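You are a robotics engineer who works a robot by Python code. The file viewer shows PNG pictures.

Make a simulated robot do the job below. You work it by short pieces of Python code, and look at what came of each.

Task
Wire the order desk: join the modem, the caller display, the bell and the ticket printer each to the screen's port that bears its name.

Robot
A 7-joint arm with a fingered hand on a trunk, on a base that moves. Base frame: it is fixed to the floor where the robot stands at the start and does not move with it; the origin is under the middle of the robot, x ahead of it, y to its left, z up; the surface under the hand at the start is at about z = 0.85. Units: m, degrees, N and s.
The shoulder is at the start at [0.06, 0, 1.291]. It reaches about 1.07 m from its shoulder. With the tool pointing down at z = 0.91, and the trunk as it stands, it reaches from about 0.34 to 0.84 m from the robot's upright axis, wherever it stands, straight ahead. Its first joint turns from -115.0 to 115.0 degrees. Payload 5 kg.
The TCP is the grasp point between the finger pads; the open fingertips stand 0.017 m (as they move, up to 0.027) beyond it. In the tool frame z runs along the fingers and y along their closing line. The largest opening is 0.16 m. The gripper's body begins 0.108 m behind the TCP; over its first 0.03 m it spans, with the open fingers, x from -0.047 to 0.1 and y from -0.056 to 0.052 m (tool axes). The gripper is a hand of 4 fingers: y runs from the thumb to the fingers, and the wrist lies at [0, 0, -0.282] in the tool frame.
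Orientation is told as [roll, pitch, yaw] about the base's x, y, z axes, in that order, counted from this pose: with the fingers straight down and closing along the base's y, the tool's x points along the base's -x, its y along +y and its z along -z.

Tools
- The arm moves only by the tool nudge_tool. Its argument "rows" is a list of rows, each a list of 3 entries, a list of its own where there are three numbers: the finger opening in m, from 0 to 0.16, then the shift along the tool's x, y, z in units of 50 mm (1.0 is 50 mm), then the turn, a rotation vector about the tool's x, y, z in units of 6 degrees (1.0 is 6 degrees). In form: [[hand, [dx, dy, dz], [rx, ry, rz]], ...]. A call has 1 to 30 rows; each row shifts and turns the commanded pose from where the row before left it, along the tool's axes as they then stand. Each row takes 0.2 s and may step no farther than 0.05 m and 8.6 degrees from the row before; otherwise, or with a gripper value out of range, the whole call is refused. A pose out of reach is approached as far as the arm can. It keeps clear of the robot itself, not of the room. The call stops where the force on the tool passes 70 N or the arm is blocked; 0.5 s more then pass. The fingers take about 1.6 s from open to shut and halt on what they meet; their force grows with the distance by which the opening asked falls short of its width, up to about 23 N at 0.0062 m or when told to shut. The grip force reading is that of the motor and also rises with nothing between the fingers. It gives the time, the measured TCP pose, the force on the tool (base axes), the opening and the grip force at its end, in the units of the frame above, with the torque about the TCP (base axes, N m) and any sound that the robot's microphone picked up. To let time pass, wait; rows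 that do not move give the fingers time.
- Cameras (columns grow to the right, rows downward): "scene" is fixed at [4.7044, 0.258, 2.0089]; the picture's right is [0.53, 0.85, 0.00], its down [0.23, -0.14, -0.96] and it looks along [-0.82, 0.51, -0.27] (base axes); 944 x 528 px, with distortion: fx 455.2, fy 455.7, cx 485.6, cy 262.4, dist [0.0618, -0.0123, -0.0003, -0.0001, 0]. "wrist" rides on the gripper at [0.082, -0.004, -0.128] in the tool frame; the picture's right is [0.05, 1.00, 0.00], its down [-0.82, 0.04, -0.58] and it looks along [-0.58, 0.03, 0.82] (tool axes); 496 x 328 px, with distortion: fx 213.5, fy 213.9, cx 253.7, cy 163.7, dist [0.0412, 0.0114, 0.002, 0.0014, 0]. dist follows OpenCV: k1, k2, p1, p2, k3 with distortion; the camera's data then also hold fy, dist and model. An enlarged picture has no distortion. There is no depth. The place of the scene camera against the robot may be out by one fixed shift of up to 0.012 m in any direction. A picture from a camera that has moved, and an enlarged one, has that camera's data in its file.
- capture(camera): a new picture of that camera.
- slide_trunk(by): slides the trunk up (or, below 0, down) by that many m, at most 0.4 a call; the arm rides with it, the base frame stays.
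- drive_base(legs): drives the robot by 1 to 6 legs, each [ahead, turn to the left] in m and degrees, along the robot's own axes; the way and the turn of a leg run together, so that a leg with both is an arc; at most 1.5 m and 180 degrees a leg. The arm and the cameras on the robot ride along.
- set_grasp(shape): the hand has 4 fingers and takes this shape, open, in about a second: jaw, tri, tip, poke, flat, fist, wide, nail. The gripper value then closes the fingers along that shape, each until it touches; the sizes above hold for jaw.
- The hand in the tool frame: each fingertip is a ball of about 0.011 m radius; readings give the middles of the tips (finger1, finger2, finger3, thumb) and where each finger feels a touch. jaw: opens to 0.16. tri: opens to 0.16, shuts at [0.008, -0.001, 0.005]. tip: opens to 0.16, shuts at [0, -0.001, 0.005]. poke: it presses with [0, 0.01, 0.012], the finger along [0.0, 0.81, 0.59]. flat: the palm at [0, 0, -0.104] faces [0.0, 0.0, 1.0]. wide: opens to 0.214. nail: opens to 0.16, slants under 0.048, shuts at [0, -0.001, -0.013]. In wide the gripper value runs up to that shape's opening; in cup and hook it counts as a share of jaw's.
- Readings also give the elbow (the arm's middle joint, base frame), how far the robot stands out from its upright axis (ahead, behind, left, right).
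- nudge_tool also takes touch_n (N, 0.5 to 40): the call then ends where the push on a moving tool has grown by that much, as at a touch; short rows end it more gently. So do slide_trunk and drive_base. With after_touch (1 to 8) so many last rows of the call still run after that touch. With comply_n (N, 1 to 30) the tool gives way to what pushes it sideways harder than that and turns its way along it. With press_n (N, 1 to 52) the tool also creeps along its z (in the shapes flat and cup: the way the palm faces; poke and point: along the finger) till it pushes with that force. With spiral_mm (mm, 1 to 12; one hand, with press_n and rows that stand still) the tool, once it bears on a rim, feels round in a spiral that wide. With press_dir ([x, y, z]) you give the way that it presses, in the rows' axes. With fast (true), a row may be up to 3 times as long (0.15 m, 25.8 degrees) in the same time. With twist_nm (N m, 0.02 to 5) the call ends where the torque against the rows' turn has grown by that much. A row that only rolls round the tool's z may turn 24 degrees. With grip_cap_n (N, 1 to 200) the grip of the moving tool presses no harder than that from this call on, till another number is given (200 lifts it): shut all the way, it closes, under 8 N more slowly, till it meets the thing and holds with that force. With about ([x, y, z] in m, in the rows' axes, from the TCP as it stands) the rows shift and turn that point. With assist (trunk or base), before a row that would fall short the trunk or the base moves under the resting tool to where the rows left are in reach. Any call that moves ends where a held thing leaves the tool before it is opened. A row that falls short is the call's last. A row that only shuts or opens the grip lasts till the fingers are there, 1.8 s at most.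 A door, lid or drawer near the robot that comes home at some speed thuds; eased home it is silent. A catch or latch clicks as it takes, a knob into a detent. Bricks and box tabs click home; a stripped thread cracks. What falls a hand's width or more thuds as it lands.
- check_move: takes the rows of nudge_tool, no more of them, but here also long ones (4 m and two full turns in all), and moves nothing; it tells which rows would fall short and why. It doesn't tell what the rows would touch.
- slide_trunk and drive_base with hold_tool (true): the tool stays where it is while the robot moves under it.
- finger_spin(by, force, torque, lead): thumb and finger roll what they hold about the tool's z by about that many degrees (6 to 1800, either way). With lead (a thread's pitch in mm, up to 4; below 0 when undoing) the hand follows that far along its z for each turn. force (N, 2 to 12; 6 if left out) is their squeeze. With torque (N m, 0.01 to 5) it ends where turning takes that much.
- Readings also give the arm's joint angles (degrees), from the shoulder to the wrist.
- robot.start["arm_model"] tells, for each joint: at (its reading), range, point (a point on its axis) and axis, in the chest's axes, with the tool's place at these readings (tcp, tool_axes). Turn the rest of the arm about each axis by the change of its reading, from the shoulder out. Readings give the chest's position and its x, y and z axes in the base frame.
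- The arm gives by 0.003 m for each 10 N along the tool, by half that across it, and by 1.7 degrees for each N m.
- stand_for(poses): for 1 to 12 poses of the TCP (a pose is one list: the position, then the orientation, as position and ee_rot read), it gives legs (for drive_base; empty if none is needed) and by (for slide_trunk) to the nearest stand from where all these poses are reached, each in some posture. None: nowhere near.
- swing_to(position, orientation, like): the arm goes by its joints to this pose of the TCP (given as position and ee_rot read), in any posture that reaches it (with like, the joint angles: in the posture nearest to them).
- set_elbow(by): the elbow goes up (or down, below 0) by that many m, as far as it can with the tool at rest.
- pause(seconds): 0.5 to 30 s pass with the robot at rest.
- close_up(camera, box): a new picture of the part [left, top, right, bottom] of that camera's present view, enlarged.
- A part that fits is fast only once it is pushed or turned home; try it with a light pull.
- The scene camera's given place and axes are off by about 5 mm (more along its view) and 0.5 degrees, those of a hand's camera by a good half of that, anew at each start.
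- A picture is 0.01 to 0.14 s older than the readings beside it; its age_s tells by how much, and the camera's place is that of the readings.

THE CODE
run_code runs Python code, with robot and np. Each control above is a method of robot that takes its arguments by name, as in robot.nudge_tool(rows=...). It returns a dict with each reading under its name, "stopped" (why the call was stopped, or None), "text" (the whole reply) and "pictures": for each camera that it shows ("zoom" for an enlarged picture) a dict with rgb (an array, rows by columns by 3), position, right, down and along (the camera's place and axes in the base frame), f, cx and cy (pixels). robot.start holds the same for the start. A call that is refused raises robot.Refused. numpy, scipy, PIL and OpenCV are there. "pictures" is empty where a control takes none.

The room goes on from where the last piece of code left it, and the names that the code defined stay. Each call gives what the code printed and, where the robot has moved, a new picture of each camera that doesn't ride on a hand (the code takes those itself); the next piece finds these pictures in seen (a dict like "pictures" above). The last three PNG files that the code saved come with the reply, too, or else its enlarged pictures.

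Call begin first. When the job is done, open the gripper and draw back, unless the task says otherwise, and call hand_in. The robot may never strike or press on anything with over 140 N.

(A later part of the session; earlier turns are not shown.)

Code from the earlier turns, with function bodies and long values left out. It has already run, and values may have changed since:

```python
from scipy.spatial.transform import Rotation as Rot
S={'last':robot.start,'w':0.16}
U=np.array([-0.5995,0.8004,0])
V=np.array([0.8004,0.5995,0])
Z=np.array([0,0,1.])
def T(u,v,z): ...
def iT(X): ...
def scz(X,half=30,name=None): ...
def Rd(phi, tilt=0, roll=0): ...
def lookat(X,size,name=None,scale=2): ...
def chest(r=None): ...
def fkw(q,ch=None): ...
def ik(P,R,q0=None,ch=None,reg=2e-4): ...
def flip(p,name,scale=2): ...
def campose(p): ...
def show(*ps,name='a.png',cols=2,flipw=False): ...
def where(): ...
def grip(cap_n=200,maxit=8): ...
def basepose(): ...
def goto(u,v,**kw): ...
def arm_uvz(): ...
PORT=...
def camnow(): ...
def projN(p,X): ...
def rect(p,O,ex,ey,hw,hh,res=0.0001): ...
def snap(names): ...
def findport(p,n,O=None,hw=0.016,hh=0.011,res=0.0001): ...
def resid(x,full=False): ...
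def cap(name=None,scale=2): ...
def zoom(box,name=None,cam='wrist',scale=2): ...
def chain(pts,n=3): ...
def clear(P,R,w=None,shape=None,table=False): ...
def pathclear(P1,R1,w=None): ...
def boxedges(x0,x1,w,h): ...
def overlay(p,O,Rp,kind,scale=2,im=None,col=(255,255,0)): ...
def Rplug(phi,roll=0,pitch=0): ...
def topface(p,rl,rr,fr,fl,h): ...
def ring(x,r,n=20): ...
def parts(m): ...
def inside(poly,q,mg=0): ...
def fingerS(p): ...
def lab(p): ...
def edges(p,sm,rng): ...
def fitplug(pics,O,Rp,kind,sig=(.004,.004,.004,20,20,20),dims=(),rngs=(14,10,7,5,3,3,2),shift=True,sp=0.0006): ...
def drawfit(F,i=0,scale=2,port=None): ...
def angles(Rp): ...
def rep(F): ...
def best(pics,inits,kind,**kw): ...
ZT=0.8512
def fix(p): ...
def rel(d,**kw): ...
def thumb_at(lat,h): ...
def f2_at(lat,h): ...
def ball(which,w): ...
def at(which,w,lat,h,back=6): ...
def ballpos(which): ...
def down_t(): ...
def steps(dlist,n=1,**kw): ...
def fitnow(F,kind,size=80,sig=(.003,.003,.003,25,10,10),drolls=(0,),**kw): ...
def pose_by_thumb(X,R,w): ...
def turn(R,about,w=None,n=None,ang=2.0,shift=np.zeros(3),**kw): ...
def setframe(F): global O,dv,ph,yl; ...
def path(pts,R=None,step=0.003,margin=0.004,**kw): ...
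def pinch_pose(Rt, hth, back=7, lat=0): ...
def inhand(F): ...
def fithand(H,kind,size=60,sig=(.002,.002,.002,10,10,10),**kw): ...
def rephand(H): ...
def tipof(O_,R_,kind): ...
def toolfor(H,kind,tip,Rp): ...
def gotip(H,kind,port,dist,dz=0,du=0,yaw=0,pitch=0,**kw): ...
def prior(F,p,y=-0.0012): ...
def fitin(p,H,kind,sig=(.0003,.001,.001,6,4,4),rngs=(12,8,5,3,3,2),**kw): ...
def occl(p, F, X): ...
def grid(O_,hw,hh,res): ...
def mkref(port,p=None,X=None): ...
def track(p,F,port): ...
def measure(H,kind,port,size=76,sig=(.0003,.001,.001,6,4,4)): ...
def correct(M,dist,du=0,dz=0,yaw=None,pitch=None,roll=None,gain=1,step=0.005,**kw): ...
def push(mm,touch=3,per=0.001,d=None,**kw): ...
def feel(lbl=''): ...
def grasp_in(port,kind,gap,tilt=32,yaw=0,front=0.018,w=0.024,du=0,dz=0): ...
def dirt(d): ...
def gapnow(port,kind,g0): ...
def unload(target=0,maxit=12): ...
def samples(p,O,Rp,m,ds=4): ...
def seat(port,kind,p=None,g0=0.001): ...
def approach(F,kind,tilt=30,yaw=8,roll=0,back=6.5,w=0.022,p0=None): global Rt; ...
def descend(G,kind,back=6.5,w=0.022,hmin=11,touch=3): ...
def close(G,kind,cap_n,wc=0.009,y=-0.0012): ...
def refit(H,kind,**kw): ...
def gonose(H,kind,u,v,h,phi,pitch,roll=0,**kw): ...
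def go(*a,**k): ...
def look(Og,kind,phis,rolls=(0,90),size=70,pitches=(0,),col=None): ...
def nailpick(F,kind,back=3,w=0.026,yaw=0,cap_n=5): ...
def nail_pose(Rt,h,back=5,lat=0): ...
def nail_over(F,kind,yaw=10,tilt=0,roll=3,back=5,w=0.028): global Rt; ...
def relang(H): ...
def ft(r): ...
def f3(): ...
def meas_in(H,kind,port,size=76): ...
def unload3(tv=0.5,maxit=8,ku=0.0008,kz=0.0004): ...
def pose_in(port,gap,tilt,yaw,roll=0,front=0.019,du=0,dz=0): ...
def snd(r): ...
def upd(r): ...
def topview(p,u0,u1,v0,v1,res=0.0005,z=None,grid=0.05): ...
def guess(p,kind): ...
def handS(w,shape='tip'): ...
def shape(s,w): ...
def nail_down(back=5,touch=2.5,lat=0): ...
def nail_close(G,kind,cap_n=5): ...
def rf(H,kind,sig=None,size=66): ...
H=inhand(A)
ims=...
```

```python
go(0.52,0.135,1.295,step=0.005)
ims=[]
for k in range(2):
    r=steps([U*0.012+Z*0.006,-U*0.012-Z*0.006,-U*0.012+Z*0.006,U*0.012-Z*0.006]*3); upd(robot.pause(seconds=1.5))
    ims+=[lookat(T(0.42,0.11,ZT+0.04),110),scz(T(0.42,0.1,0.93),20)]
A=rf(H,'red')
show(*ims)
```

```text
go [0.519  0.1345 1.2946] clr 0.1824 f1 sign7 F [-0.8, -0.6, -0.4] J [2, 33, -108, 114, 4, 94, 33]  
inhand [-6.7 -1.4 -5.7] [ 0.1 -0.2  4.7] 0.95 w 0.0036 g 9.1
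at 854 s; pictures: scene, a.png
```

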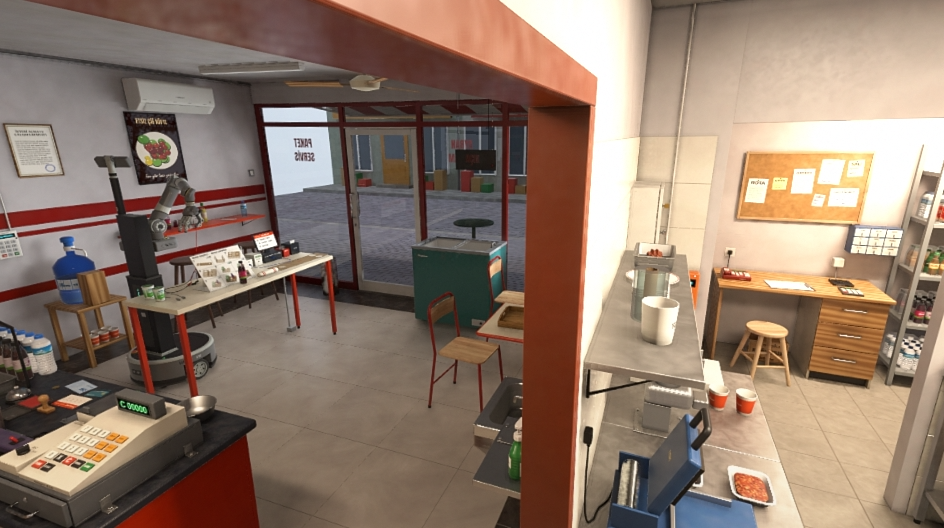

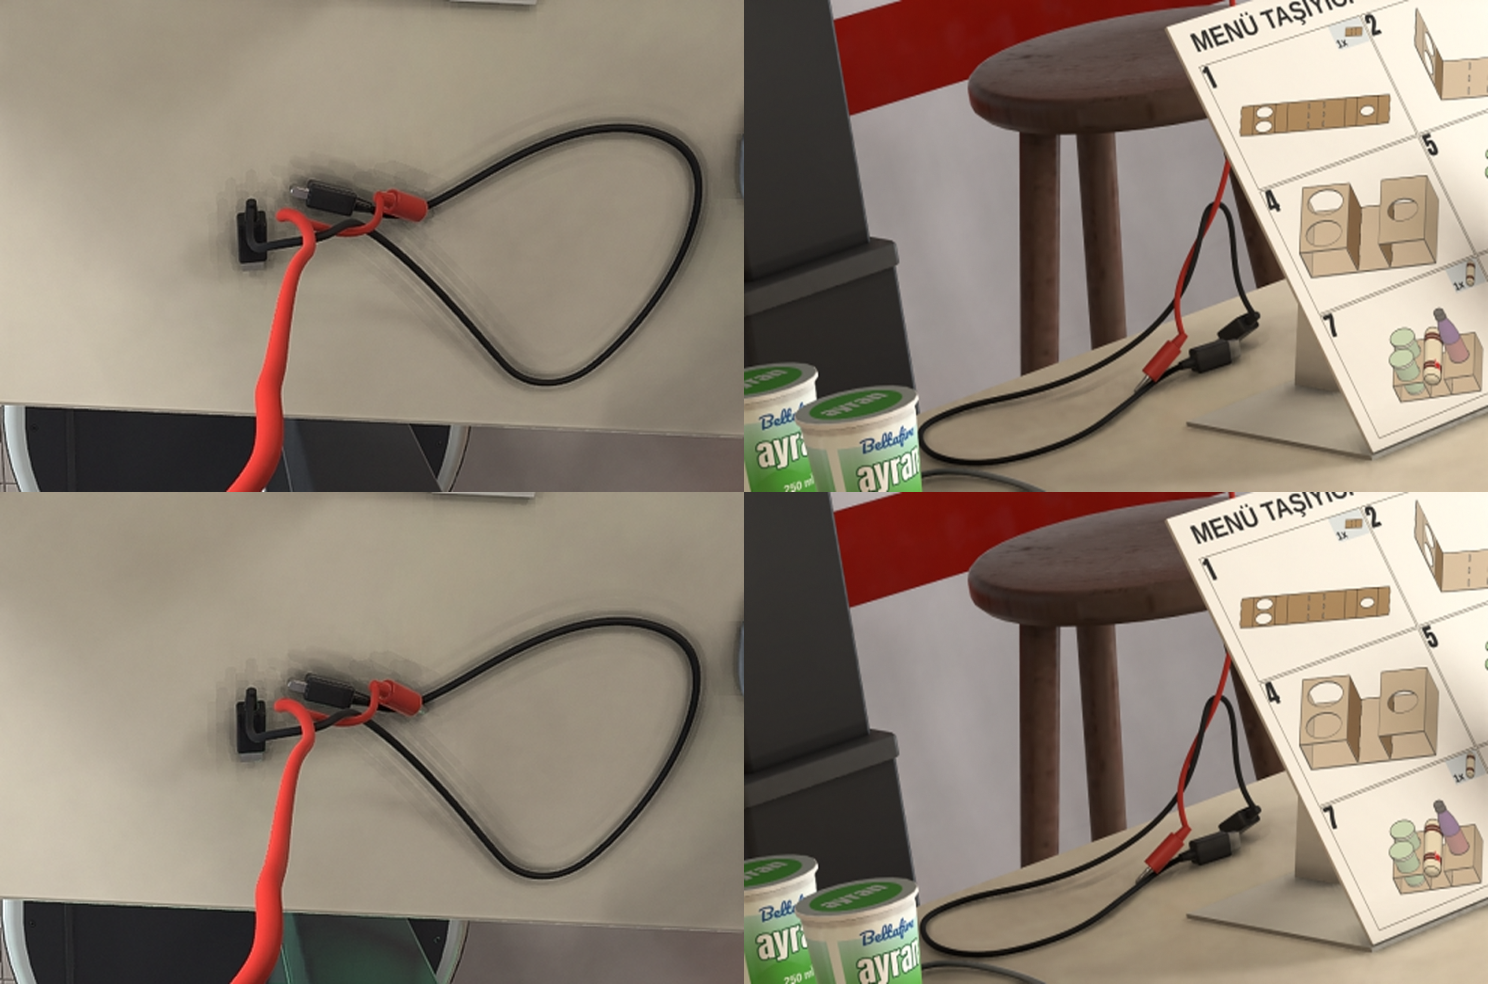

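```python
ims=[]
for (u,v,z) in((0.46,0.14,1.31),(0.41,0.14,1.34),(0.40,0.14,1.38)):
    r=go(u,v,z,step=0.006); upd(robot.pause(seconds=1))
    ims+=[lookat(T(0.39,0.11,ZT+0.07),110),scz(T(0.40,0.1,0.95),20)]
print(S['last']['width'])
show(*ims)
```

```text
go [0.461  0.1396 1.3111] clr 0.1836 f1 sign7 F [0.4, -0.2, -1.0] J [8, 28, -107, 112, -1, 94, 29]  
go [0.4103 0.1411 1.3396] clr 0.1994 f1 sign7 F [0.2, -0.4, 0.2] J [13, 23, -107, 107, -7, 97, 26]  
go [0.3988 0.1408 1.379 ] clr 0.2308 f1 sign7 F [-0.2, -0.3, -1.1] J [13, 21, -109, 102, -12, 103, 24]  
0.0036
at 865 s; pictures: scene, a.png
```

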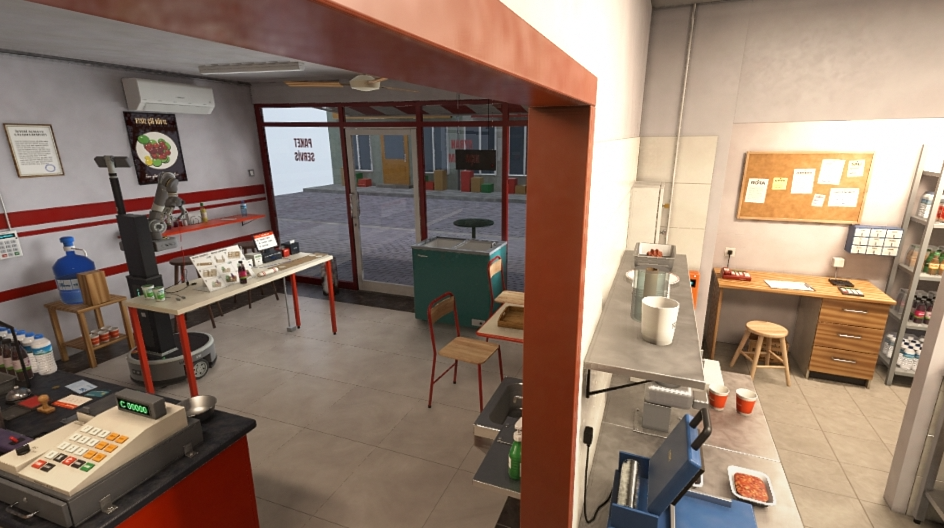

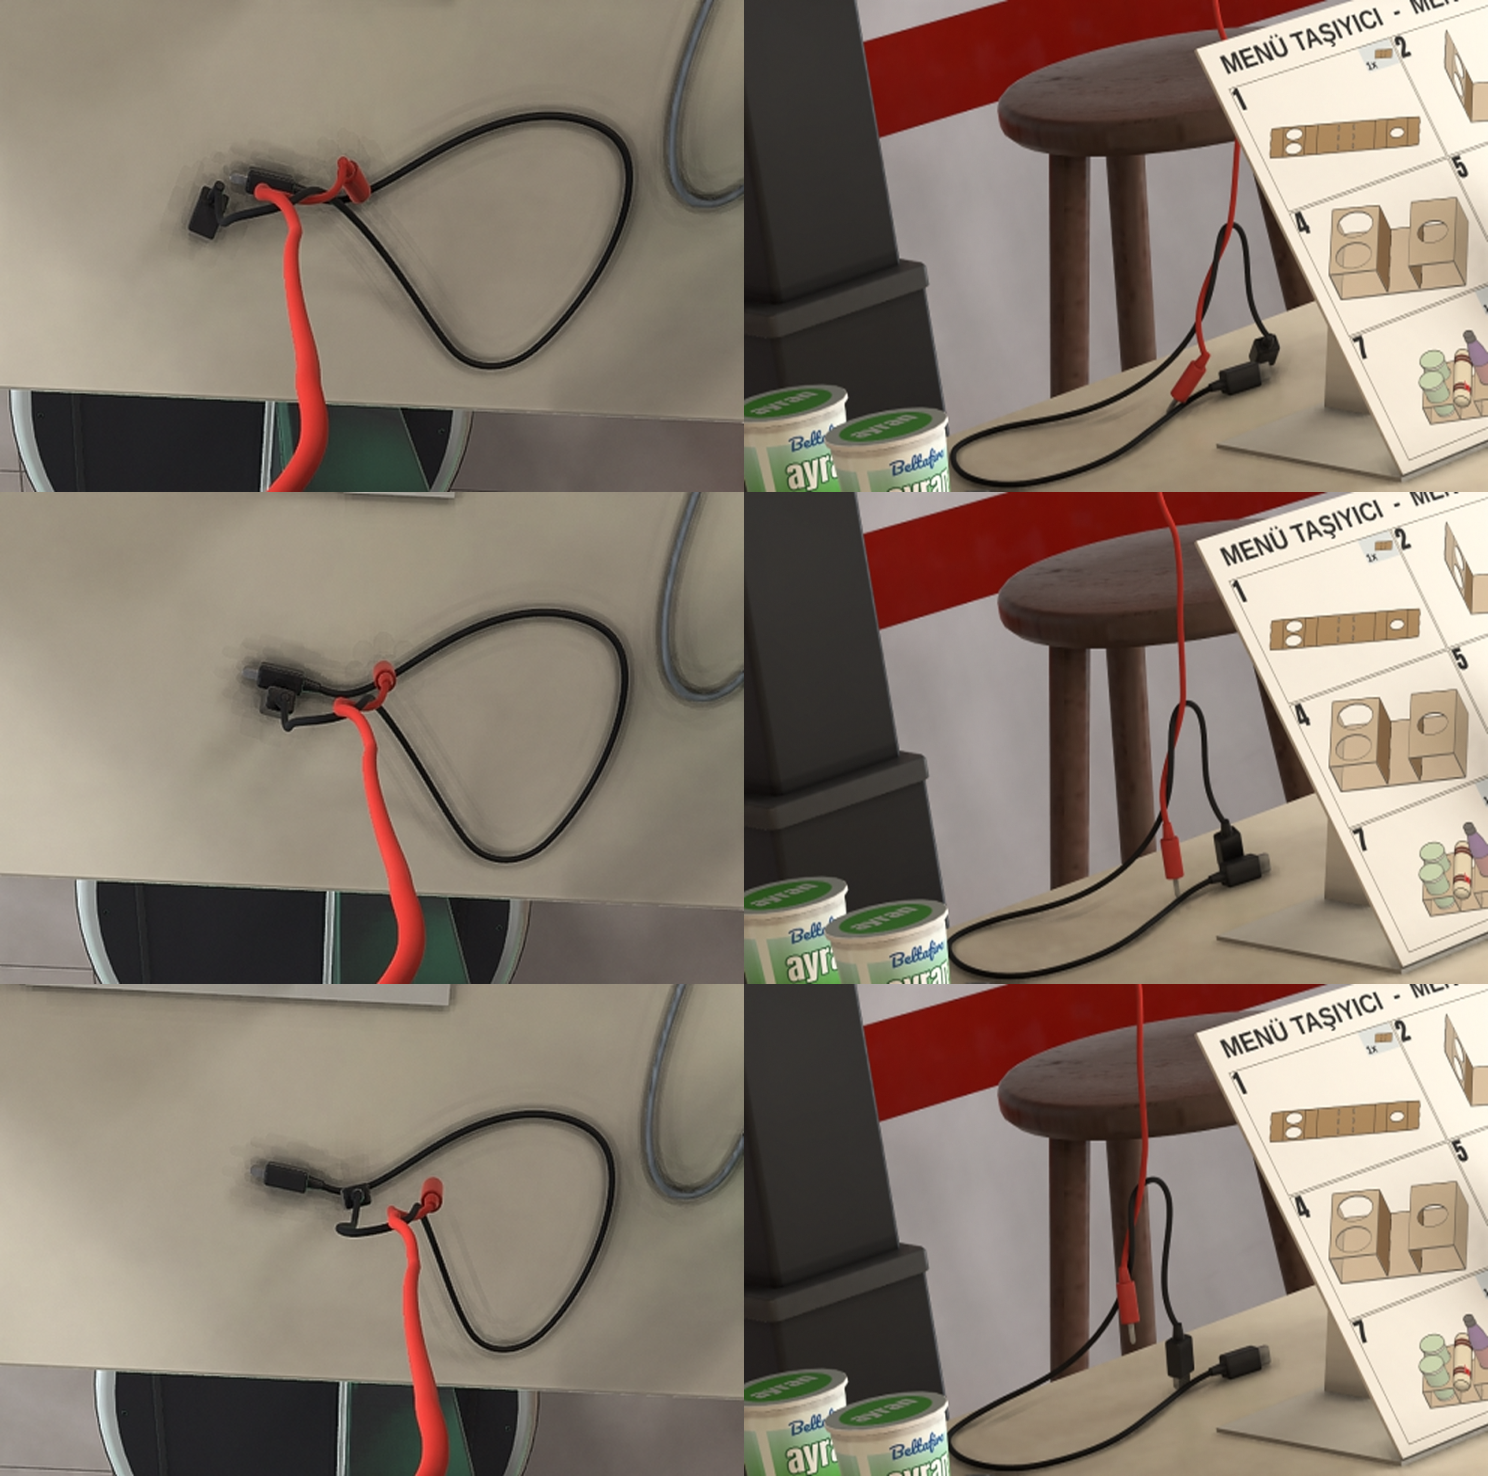

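```python
ims=[]
for (u,v,z) in((0.39,0.14,1.41),(0.39,0.14,1.44),(0.40,0.14,1.47)):
    r=go(u,v,z,step=0.005); upd(robot.pause(seconds=2))
    ims+=[lookat(T(0.38,0.12,ZT+0.09),100),scz(T(0.38,0.1,0.97),22)]
print(S['last']['width'])
show(*ims)
```

```text
go [0.3903 0.1415 1.4091] clr 0.2707 f1 sign7 F [0.5, 0.7, -0.3] J [15, 19, -108, 97, -17, 108, 22]  
go [0.3886 0.139  1.4402] clr 0.2989 f1 sign7 F [-1.2, 0.1, 0.4] J [14, 18, -108, 92, -21, 114, 20]  
go [0.3992 0.1398 1.4706] clr 0.3286 f1 sign7 F [0.1, 0.1, -0.2] J [14, 17, -108, 87, -25, 121, 19]  
0.0031
at 879 s; pictures: scene, a.png
```

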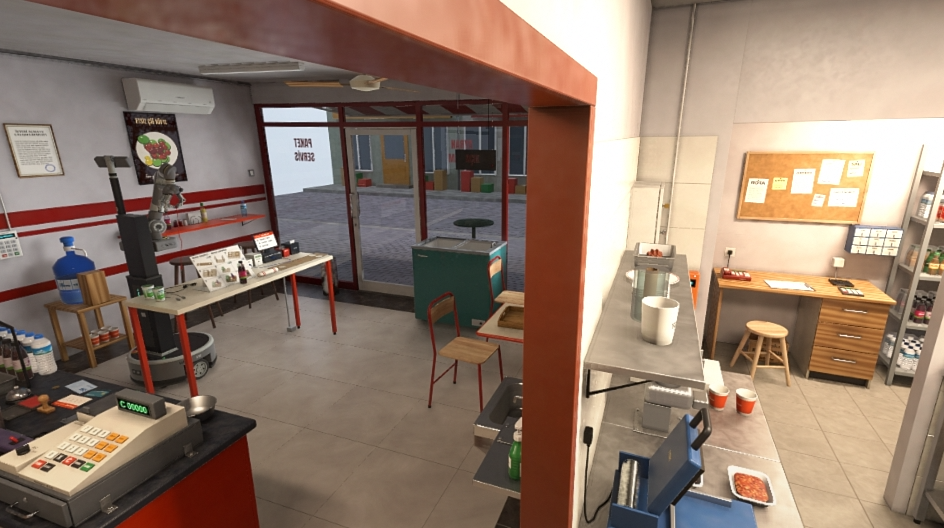

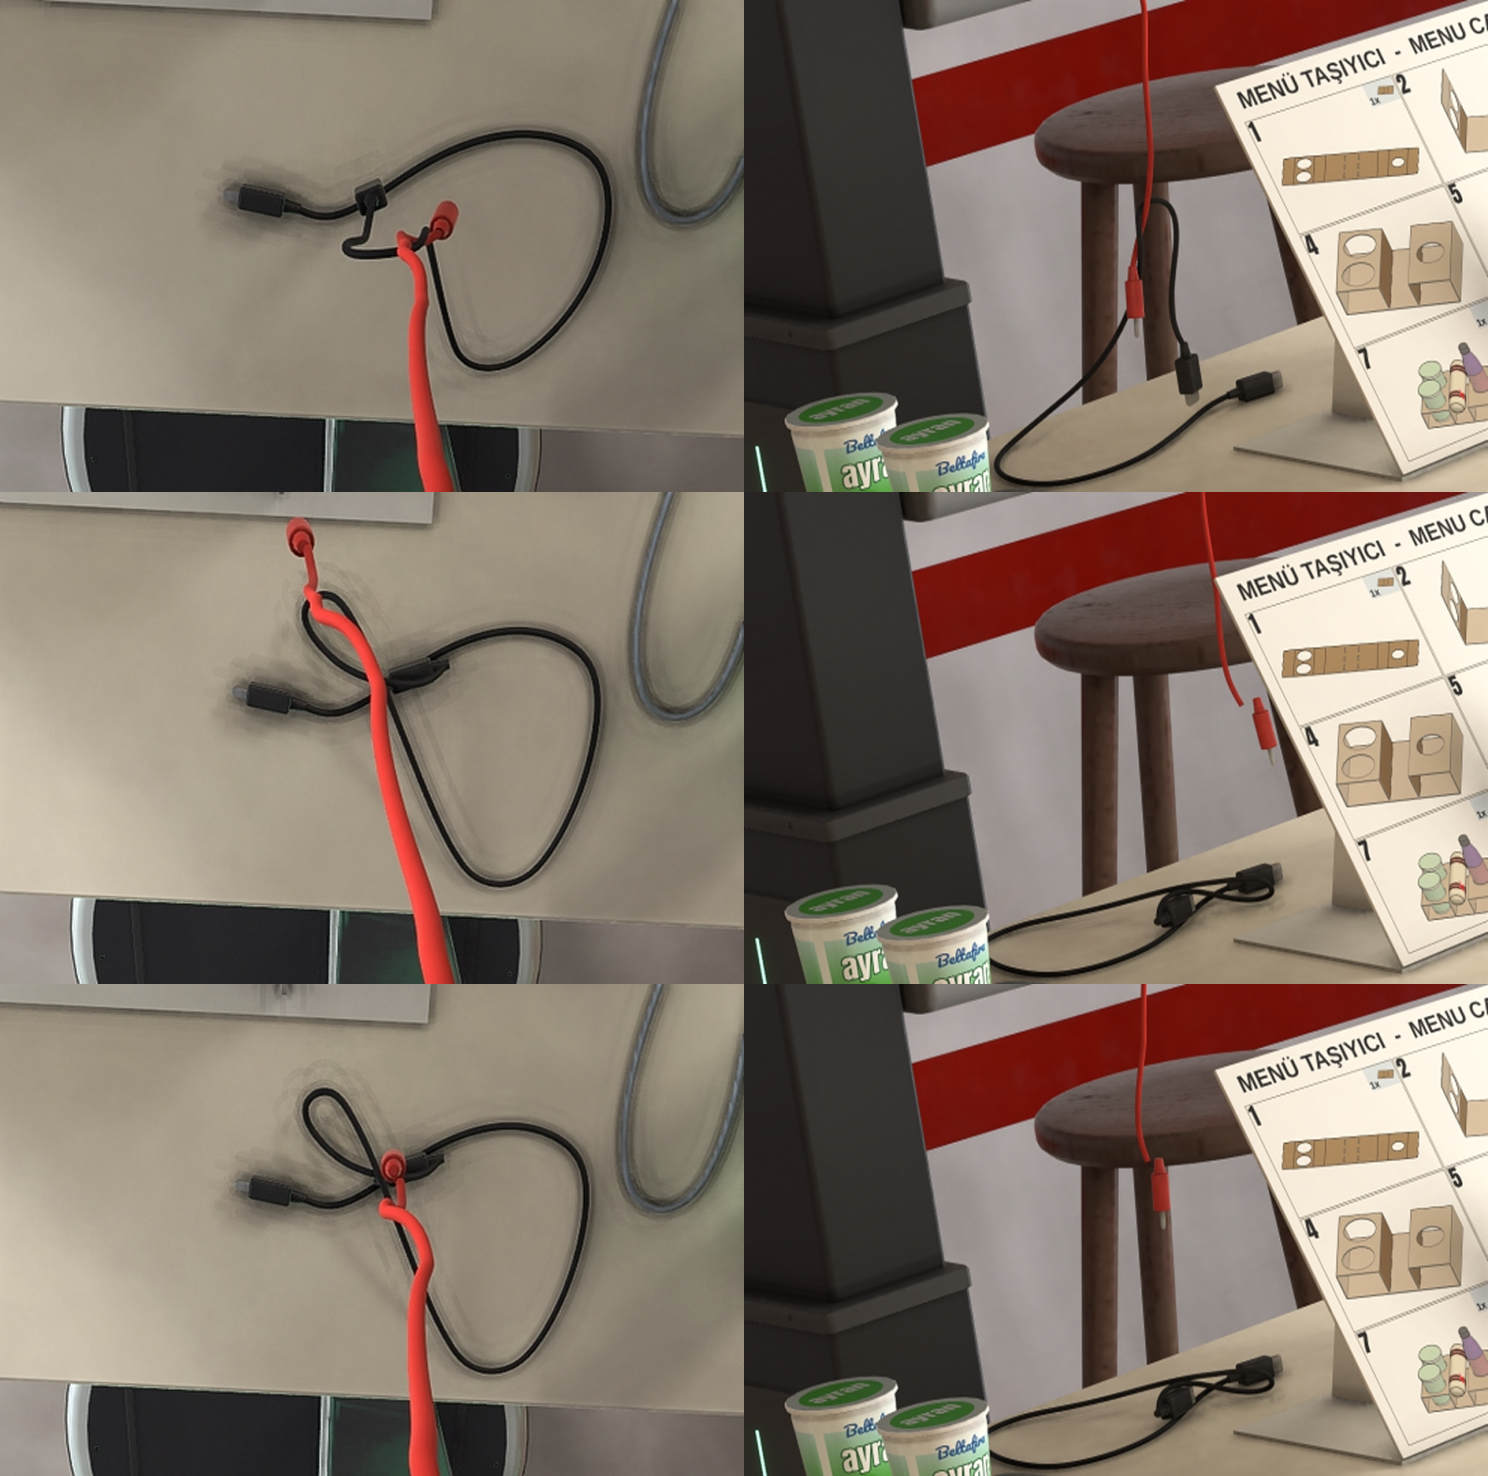

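```python
A=rf(H,'red'); print(S['last'].get('touch'),ft(S['last'])); H=inhand(A)
go(0.52,0.13,1.42,step=0.008)
A2=rf(H,'red'); print(S['last'].get('touch'),ft(S['last'])); H=inhand(A2)
show(drawfit(A),drawfit(A2))
```

```text
inhand [-6.7 -0.9 -5.6] [-0.  -1.2  4.6] 0.93 w 0.0029 g 9.0
[None, [0.0003, 0.0036, -0.0026], None, [0.0008, -0.0073, -0.0028]] w 0.0029 g 9.0 f1 [30.2, 94.1, 3.5] f2 [-0.3, 12.2, -10.4] f3 [-29.4, 94.3, 3.5] th [0.1, -15.0, -12.6]
go [0.5217 0.1295 1.4219] clr 0.3008 f1 sign7 F [-0.3, -0.4, -0.6] J [0, 32, -116, 98, -12, 118, 23]  
inhand [-6.9 -0.9 -5.4] [-0.1 -1.   4.7] 0.92 w 0.0029 g 9.8
[None, [-0.0003, 0.0036, -0.0029], None, [0.0002, -0.0075, -0.0032]] w 0.0029 g 9.8 f1 [30.2, 94.1, 3.5] f2 [-0.3, 12.2, -10.4] f3 [-29.4, 94.3, 3.5] th [0.1, -15.0, -12.6]
at 888 s; pictures: scene, a.png
```

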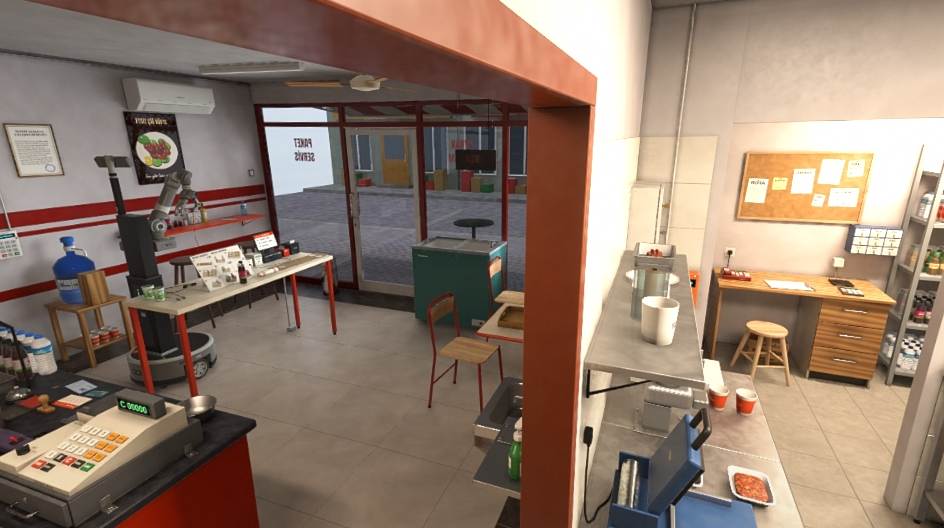

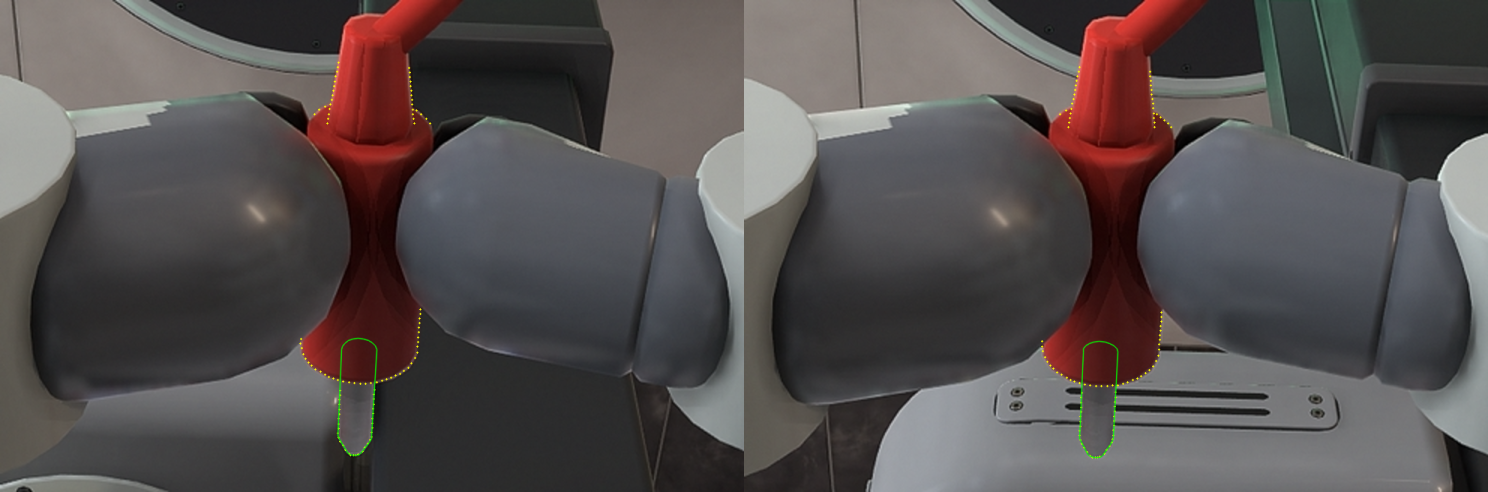

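```python
go(0.83,0.13,1.42,step=0.012)
go(0.87,0.245,1.42,step=0.008)
upd(robot.pause(seconds=1)); a=scz(T(0.87,0.24,1.1),45); print(S['last']['width'])
show(a,cap())
```

```text
go [0.8317 0.1307 1.419 ] clr 0.3008 f1 sign7 F [-0.4, 1.3, -0.6] J [-2, 47, -101, 77, -4, 137, 43]  
go [0.8678 0.2426 1.4229] clr 0.2863 f1 sign7 F [-0.5, 0.2, 0.3] J [27, 50, -80, 44, -5, 147, 46]  
0.0029
at 901 s; pictures: scene, a.png
```

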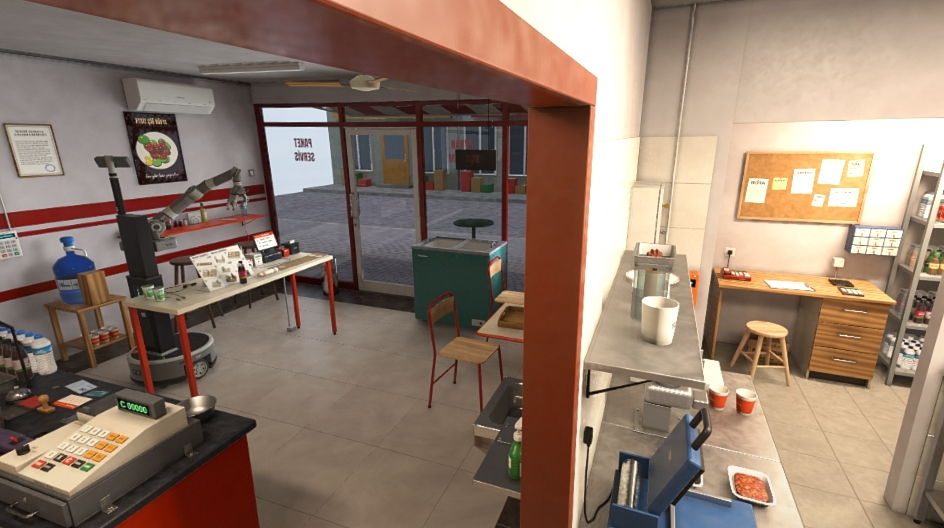

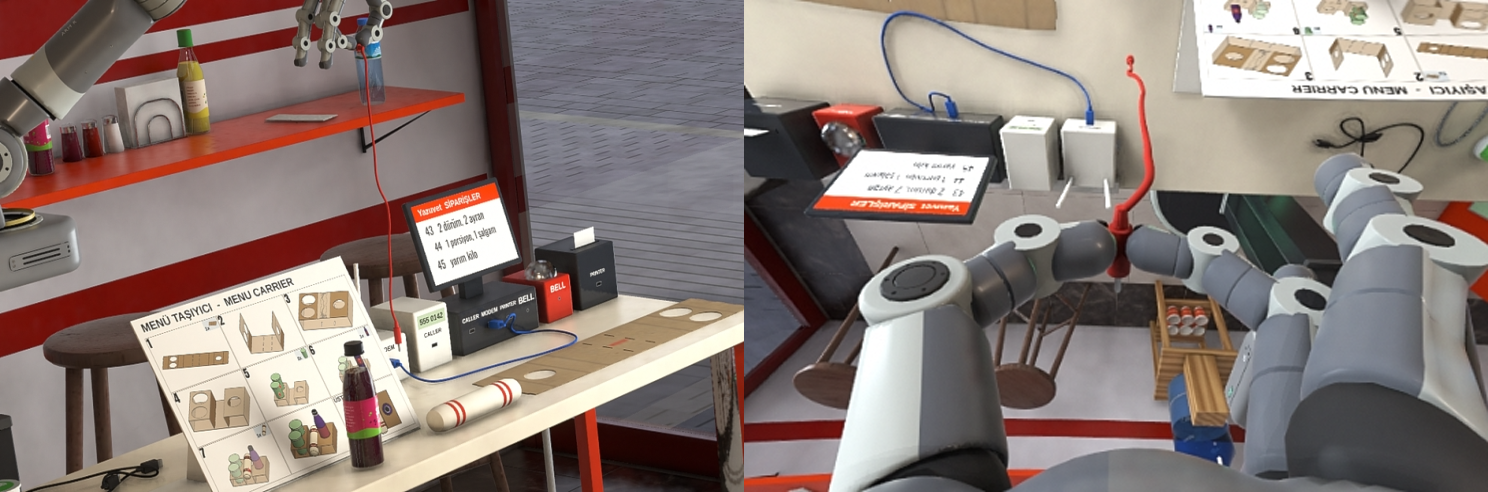

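```python
goto(1.04,-0.262,touch_n=6)
upd(robot.pause(seconds=2)); a=scz(T(1.4,0.24,1.05),40); print(S['last']['width'])
show(a,cap())
```

```text
legs [[0.61, 0.0]] None
TCP uvz [1.4766 0.2407 1.4233] robot uv [ 1.0408 -0.2643] hd 127.3
0.003
at 916 s; pictures: scene, a.png
```

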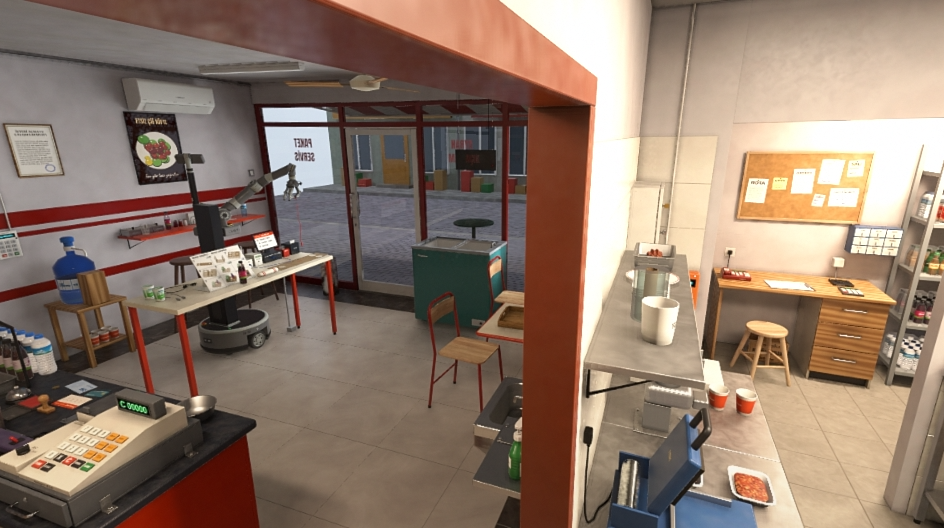

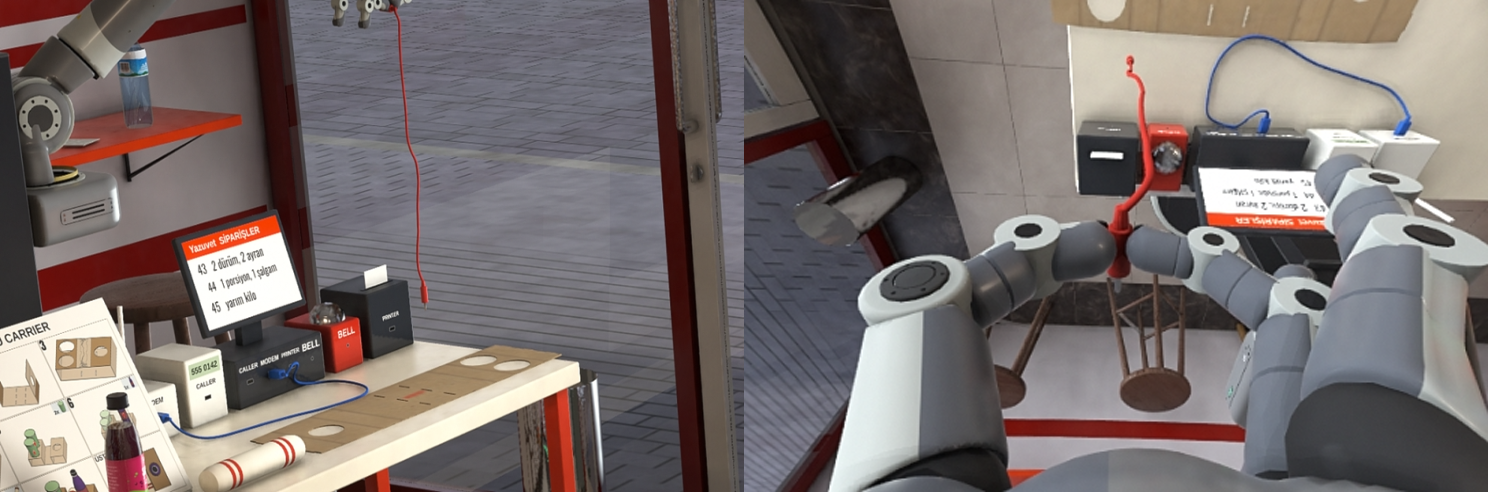

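```python
go(1.48,0.19,1.36,step=0.006); upd(robot.pause(seconds=2))
go(1.48,0.19,1.335,step=0.004); a=lookat(T(1.47,0.21,ZT+0.02),90)
go(1.48,0.235,1.29,step=0.005); b=lookat(T(1.47,0.21,ZT+0.02),90)
go(1.47,0.32,1.19,step=0.008)
go(1.39,0.36,1.10,step=0.008)
go(1.31,0.31,1.01,step=0.008)
go(1.30,0.25,0.93,step=0.008)
A=rf(H,'red'); H=inhand(A)
show(a,b,cap(),scz(T(1.35,0.25,0.9),25))
```

```text
go [1.4783 0.1908 1.3608] clr 0.2487 f3 scr2 F [-0.4, 0.2, -1.0] J [9, 52, -91, 69, 7, 130, 51]  
go [1.4803 0.1894 1.3347] clr 0.2252 f3 scr2 F [-0.5, 1.0, 0.6] J [7, 54, -92, 73, 11, 127, 51]  
go [1.4805 0.2362 1.2889] clr 0.2051 f3 scr2 F [0.1, 0.2, 0.1] J [14, 59, -89, 69, 17, 124, 52]  
go [1.4697 0.3181 1.1913] clr 0.1969 f3 scr2 F [0.3, -0.5, -0.4] J [26, 69, -84, 60, 30, 118, 54]  
go [1.3913 0.3619 1.0992] clr 0.2076 f3 scr2 F [0.0, -0.4, -0.2] J [32, 75, -81, 67, 39, 107, 49]  
go [1.3108 0.3095 1.0113] clr 0.1381 f3 plug_sM F [0.3, 0.1, -0.5] J [26, 79, -79, 89, 50, 96, 38]  
go [1.2978 0.2508 0.9291] clr 0.0395 f3 plug_sM F [0.2, -0.1, -0.7] J [20, 84, -75, 101, 61, 88, 34]  
inhand [-7.  -1.1 -5.2] [-0.  -1.3  4.8] 0.94 w 0.0034 g 9.0
at 942 s; pictures: scene, a.png
```

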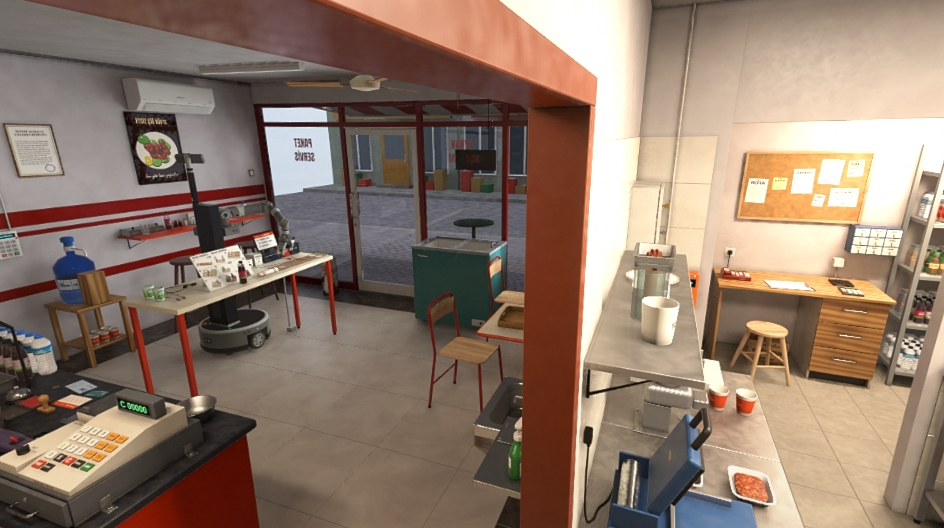

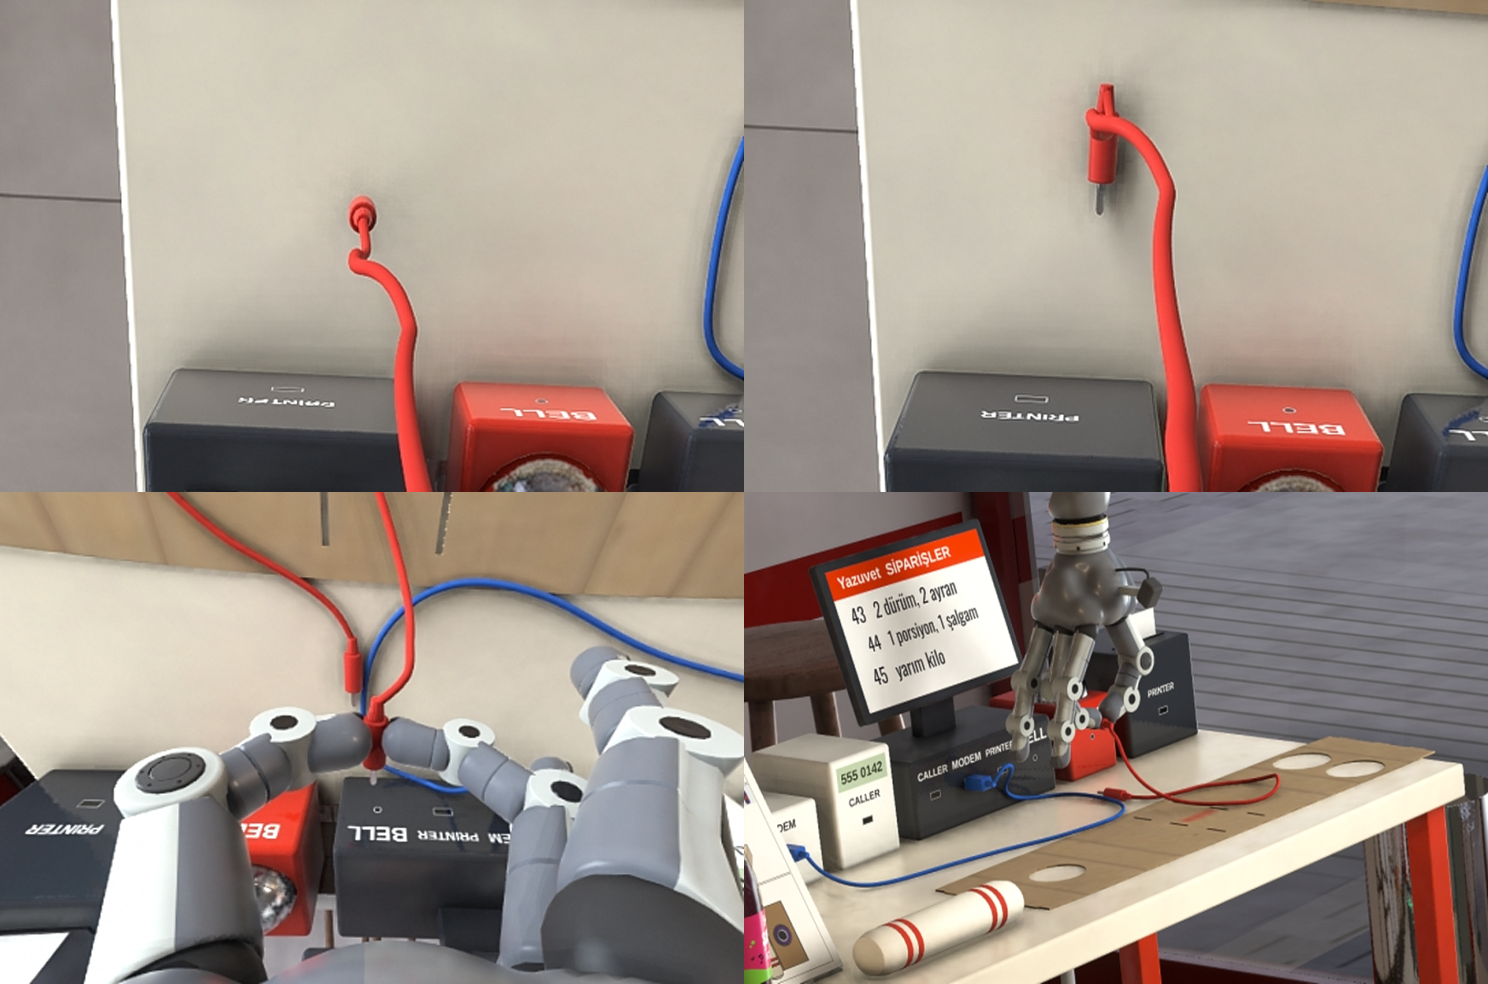

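```python
def level(H):
    # round plug: choose its roll so that the hand has no roll
    a=relang(H); return (H[0],Rd(a[0],a[1],0).T@Rplug(0)) if False else (H[0],H[1]@Rot.from_euler('x',a[2],degrees=True).as_matrix())
H=level(H); print(relang(H))
for roll in(20,28,34,40,46):
    out=[]
    for dist in(-0.007,-0.0134):
        P,R=toolfor(H,'red',T(*PORT['sB'])+V*dist,Rplug(-180,roll,0)); out.append([(float(c[0]),c[1],c[2]) for c in clear(P,R,0.004,'nail',table=True)[:3]])
    print(roll,out)
```

```text
[-0.  -1.3 -0. ]
20 [[(-0.0117, 'f3', 'sbase'), (0.0067, 'palm', 'dome'), (0.0073, 'thumb', 'bell')], [(-0.0117, 'f3', 'sbase'), (0.0009, 'thumb', 'bell'), (0.005, 'palm', 'dome')]]
28 [[(-0.011, 'f3', 'sbase'), (-0.0029, 'palm', 'dome'), (0.0073, 'thumb', 'bell')], [(-0.011, 'f3', 'sbase'), (-0.0053, 'palm', 'dome'), (0.0009, 'thumb', 'bell')]]
34 [[(-0.0106, 'palm', 'dome'), (-0.0036, 'f3', 'sbase'), (0.0068, 'thumb', 'bell')], [(-0.014, 'palm', 'dome'), (-0.0036, 'f3', 'sbase'), (0.0005, 'thumb', 'bell')]]
40 [[(-0.0169, 'palm', 'dome'), (0.0051, 'f3', 'sbase'), (0.0056, 'thumb', 'table')], [(-0.0224, 'palm', 'dome'), (0.0001, 'thumb', 'bell'), (0.0051, 'f3', 'sbase')]]
46 [[(-0.0183, 'palm', 'dome'), (-0.0021, 'thumb', 'table'), (0.0055, 'f3', 'dome')], [(-0.0247, 'palm', 'dome'), (-0.0021, 'thumb', 'table'), (0.0001, 'thumb', 'bell')]]
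at 942 s; pictures: none, as the robot has not moved
```

```python
def tipgo_pose(H,kind,port,dist,yaw,roll,pitch=0,du=0,dz=0): return toolfor(H,kind,T(*PORT[port])+V*dist+U*du+Z*dz,Rplug(-180+yaw,roll,pitch))
for roll in(14,18,22):
  for yaw in(7,9,11):
    P,R=tipgo_pose(H,'red','sB',-0.006,yaw,roll); c=clear(P,R,0.004,'nail',table=True)
    f3c=iT(P+R@np.array([-.03,.095,.004]))
    print(roll,yaw,[(float(x[0]),x[1],x[2]) for x in c[:4]],f3c.round(3))
```

```text
14 7 [(-0.0056, 'f3', 'sbase'), (-0.0019, 'thumb', 'bell'), (0.0065, 'palm', 'scr1'), (0.0177, 'f2', 'sbase')] [1.201 0.157 0.905]
14 9 [(-0.0051, 'thumb', 'bell'), (-0.0029, 'f3', 'sbase'), (0.0046, 'palm', 'scr1'), (0.0181, 'f2', 'sbase')] [1.201 0.161 0.905]
14 11 [(-0.0083, 'thumb', 'bell'), (-0.0028, 'f3', 'plug_sM'), (0.0026, 'palm', 'scr1'), (0.0184, 'f2', 'sbase')] [1.202 0.164 0.905]
18 7 [(-0.0051, 'f3', 'sbase'), (-0.002, 'thumb', 'bell'), (0.0071, 'palm', 'dome'), (0.0176, 'f2', 'sbase')] [1.202 0.157 0.912]
18 9 [(-0.0053, 'thumb', 'bell'), (-0.0027, 'f3', 'sbase'), (0.0058, 'palm', 'scr1'), (0.0179, 'f2', 'sbase')] [1.203 0.161 0.912]
18 11 [(-0.0086, 'thumb', 'bell'), (-0.0002, 'f3', 'sbase'), (0.0037, 'palm', 'scr1'), (0.0182, 'f2', 'sbase')] [1.203 0.164 0.912]
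22 7 [(-0.0047, 'f3', 'sbase'), (-0.0024, 'thumb', 'bell'), (0.0023, 'palm', 'dome'), (0.0175, 'f2', 'sbase')] [1.204 0.157 0.918]
22 9 [(-0.0056, 'thumb', 'bell'), (-0.002, 'f3', 'sbase'), (0.002, 'palm', 'dome'), (0.0178, 'f2', 'sbase')] [1.204 0.16  0.918]
22 11 [(-0.0088, 'thumb', 'bell'), (0.0007, 'f3', 'sbase'), (0.0018, 'palm', 'dome'), (0.0181, 'f2', 'sbase')] [1.205 0.163 0.918]
at 942 s; pictures: none, as the robot has not moved
```

```python
RS=(.0004,.001,.0007,0.5,4,4)
P,R=tipgo_pose(H,'red','sB',0.03,8,18,-3); go(*iT(P),R,step=0.008,ang=4,margin=0.004)
M=measure(H,'red','sB',sig=RS); H=inhand(M); print(np.round(H[0]*1000,1),relang(H))
correct(M,0.009,yaw=8,pitch=-3,roll=18,touch_n=3); M2=measure(H,'red','sB',sig=RS); H=inhand(M2); print(np.round(H[0]*1000,1),relang(H),f3())
show(M['im'],M2['im'],cap(),scz(T(1.3,0.17,0.92),18))
```

```text
go [1.2985 0.2109 0.8857] clr 0.0124 f3 plug_sM F [-0.2, 0.5, -0.2] J [9, 94, -76, 100, 55, 83, 43]  
port [1.2965 0.1482 0.8924] 0.94 | tip-port du,dv,dz mm [-0.44 28.85  0.06] | plug [-171.7   -2.8   18.1] 0.88 F [0.2 0.3 0.3] w 0.0034
[-7.1 -1.2 -5.2] [-0.4 -1.  -0. ]
port [1.2967 0.1482 0.8924] 0.94 | tip-port du,dv,dz mm [ 0.08  9.21 -0.42] | plug [-172.1   -4.    18.1] 0.79 F [-0.2  0.3  0.3] w 0.0034
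[-7.  -1.3 -5. ] [-0.6 -1.9 -0. ] f3 uvz [1.2038 0.1753 0.913 ] tool [-29.9  95.1   3.6] touch [None, [-0.0001, 0.0039, -0.0027], None, [-0.0004, -0.006, -0.003]]
at 947 s; pictures: scene, a.png
```

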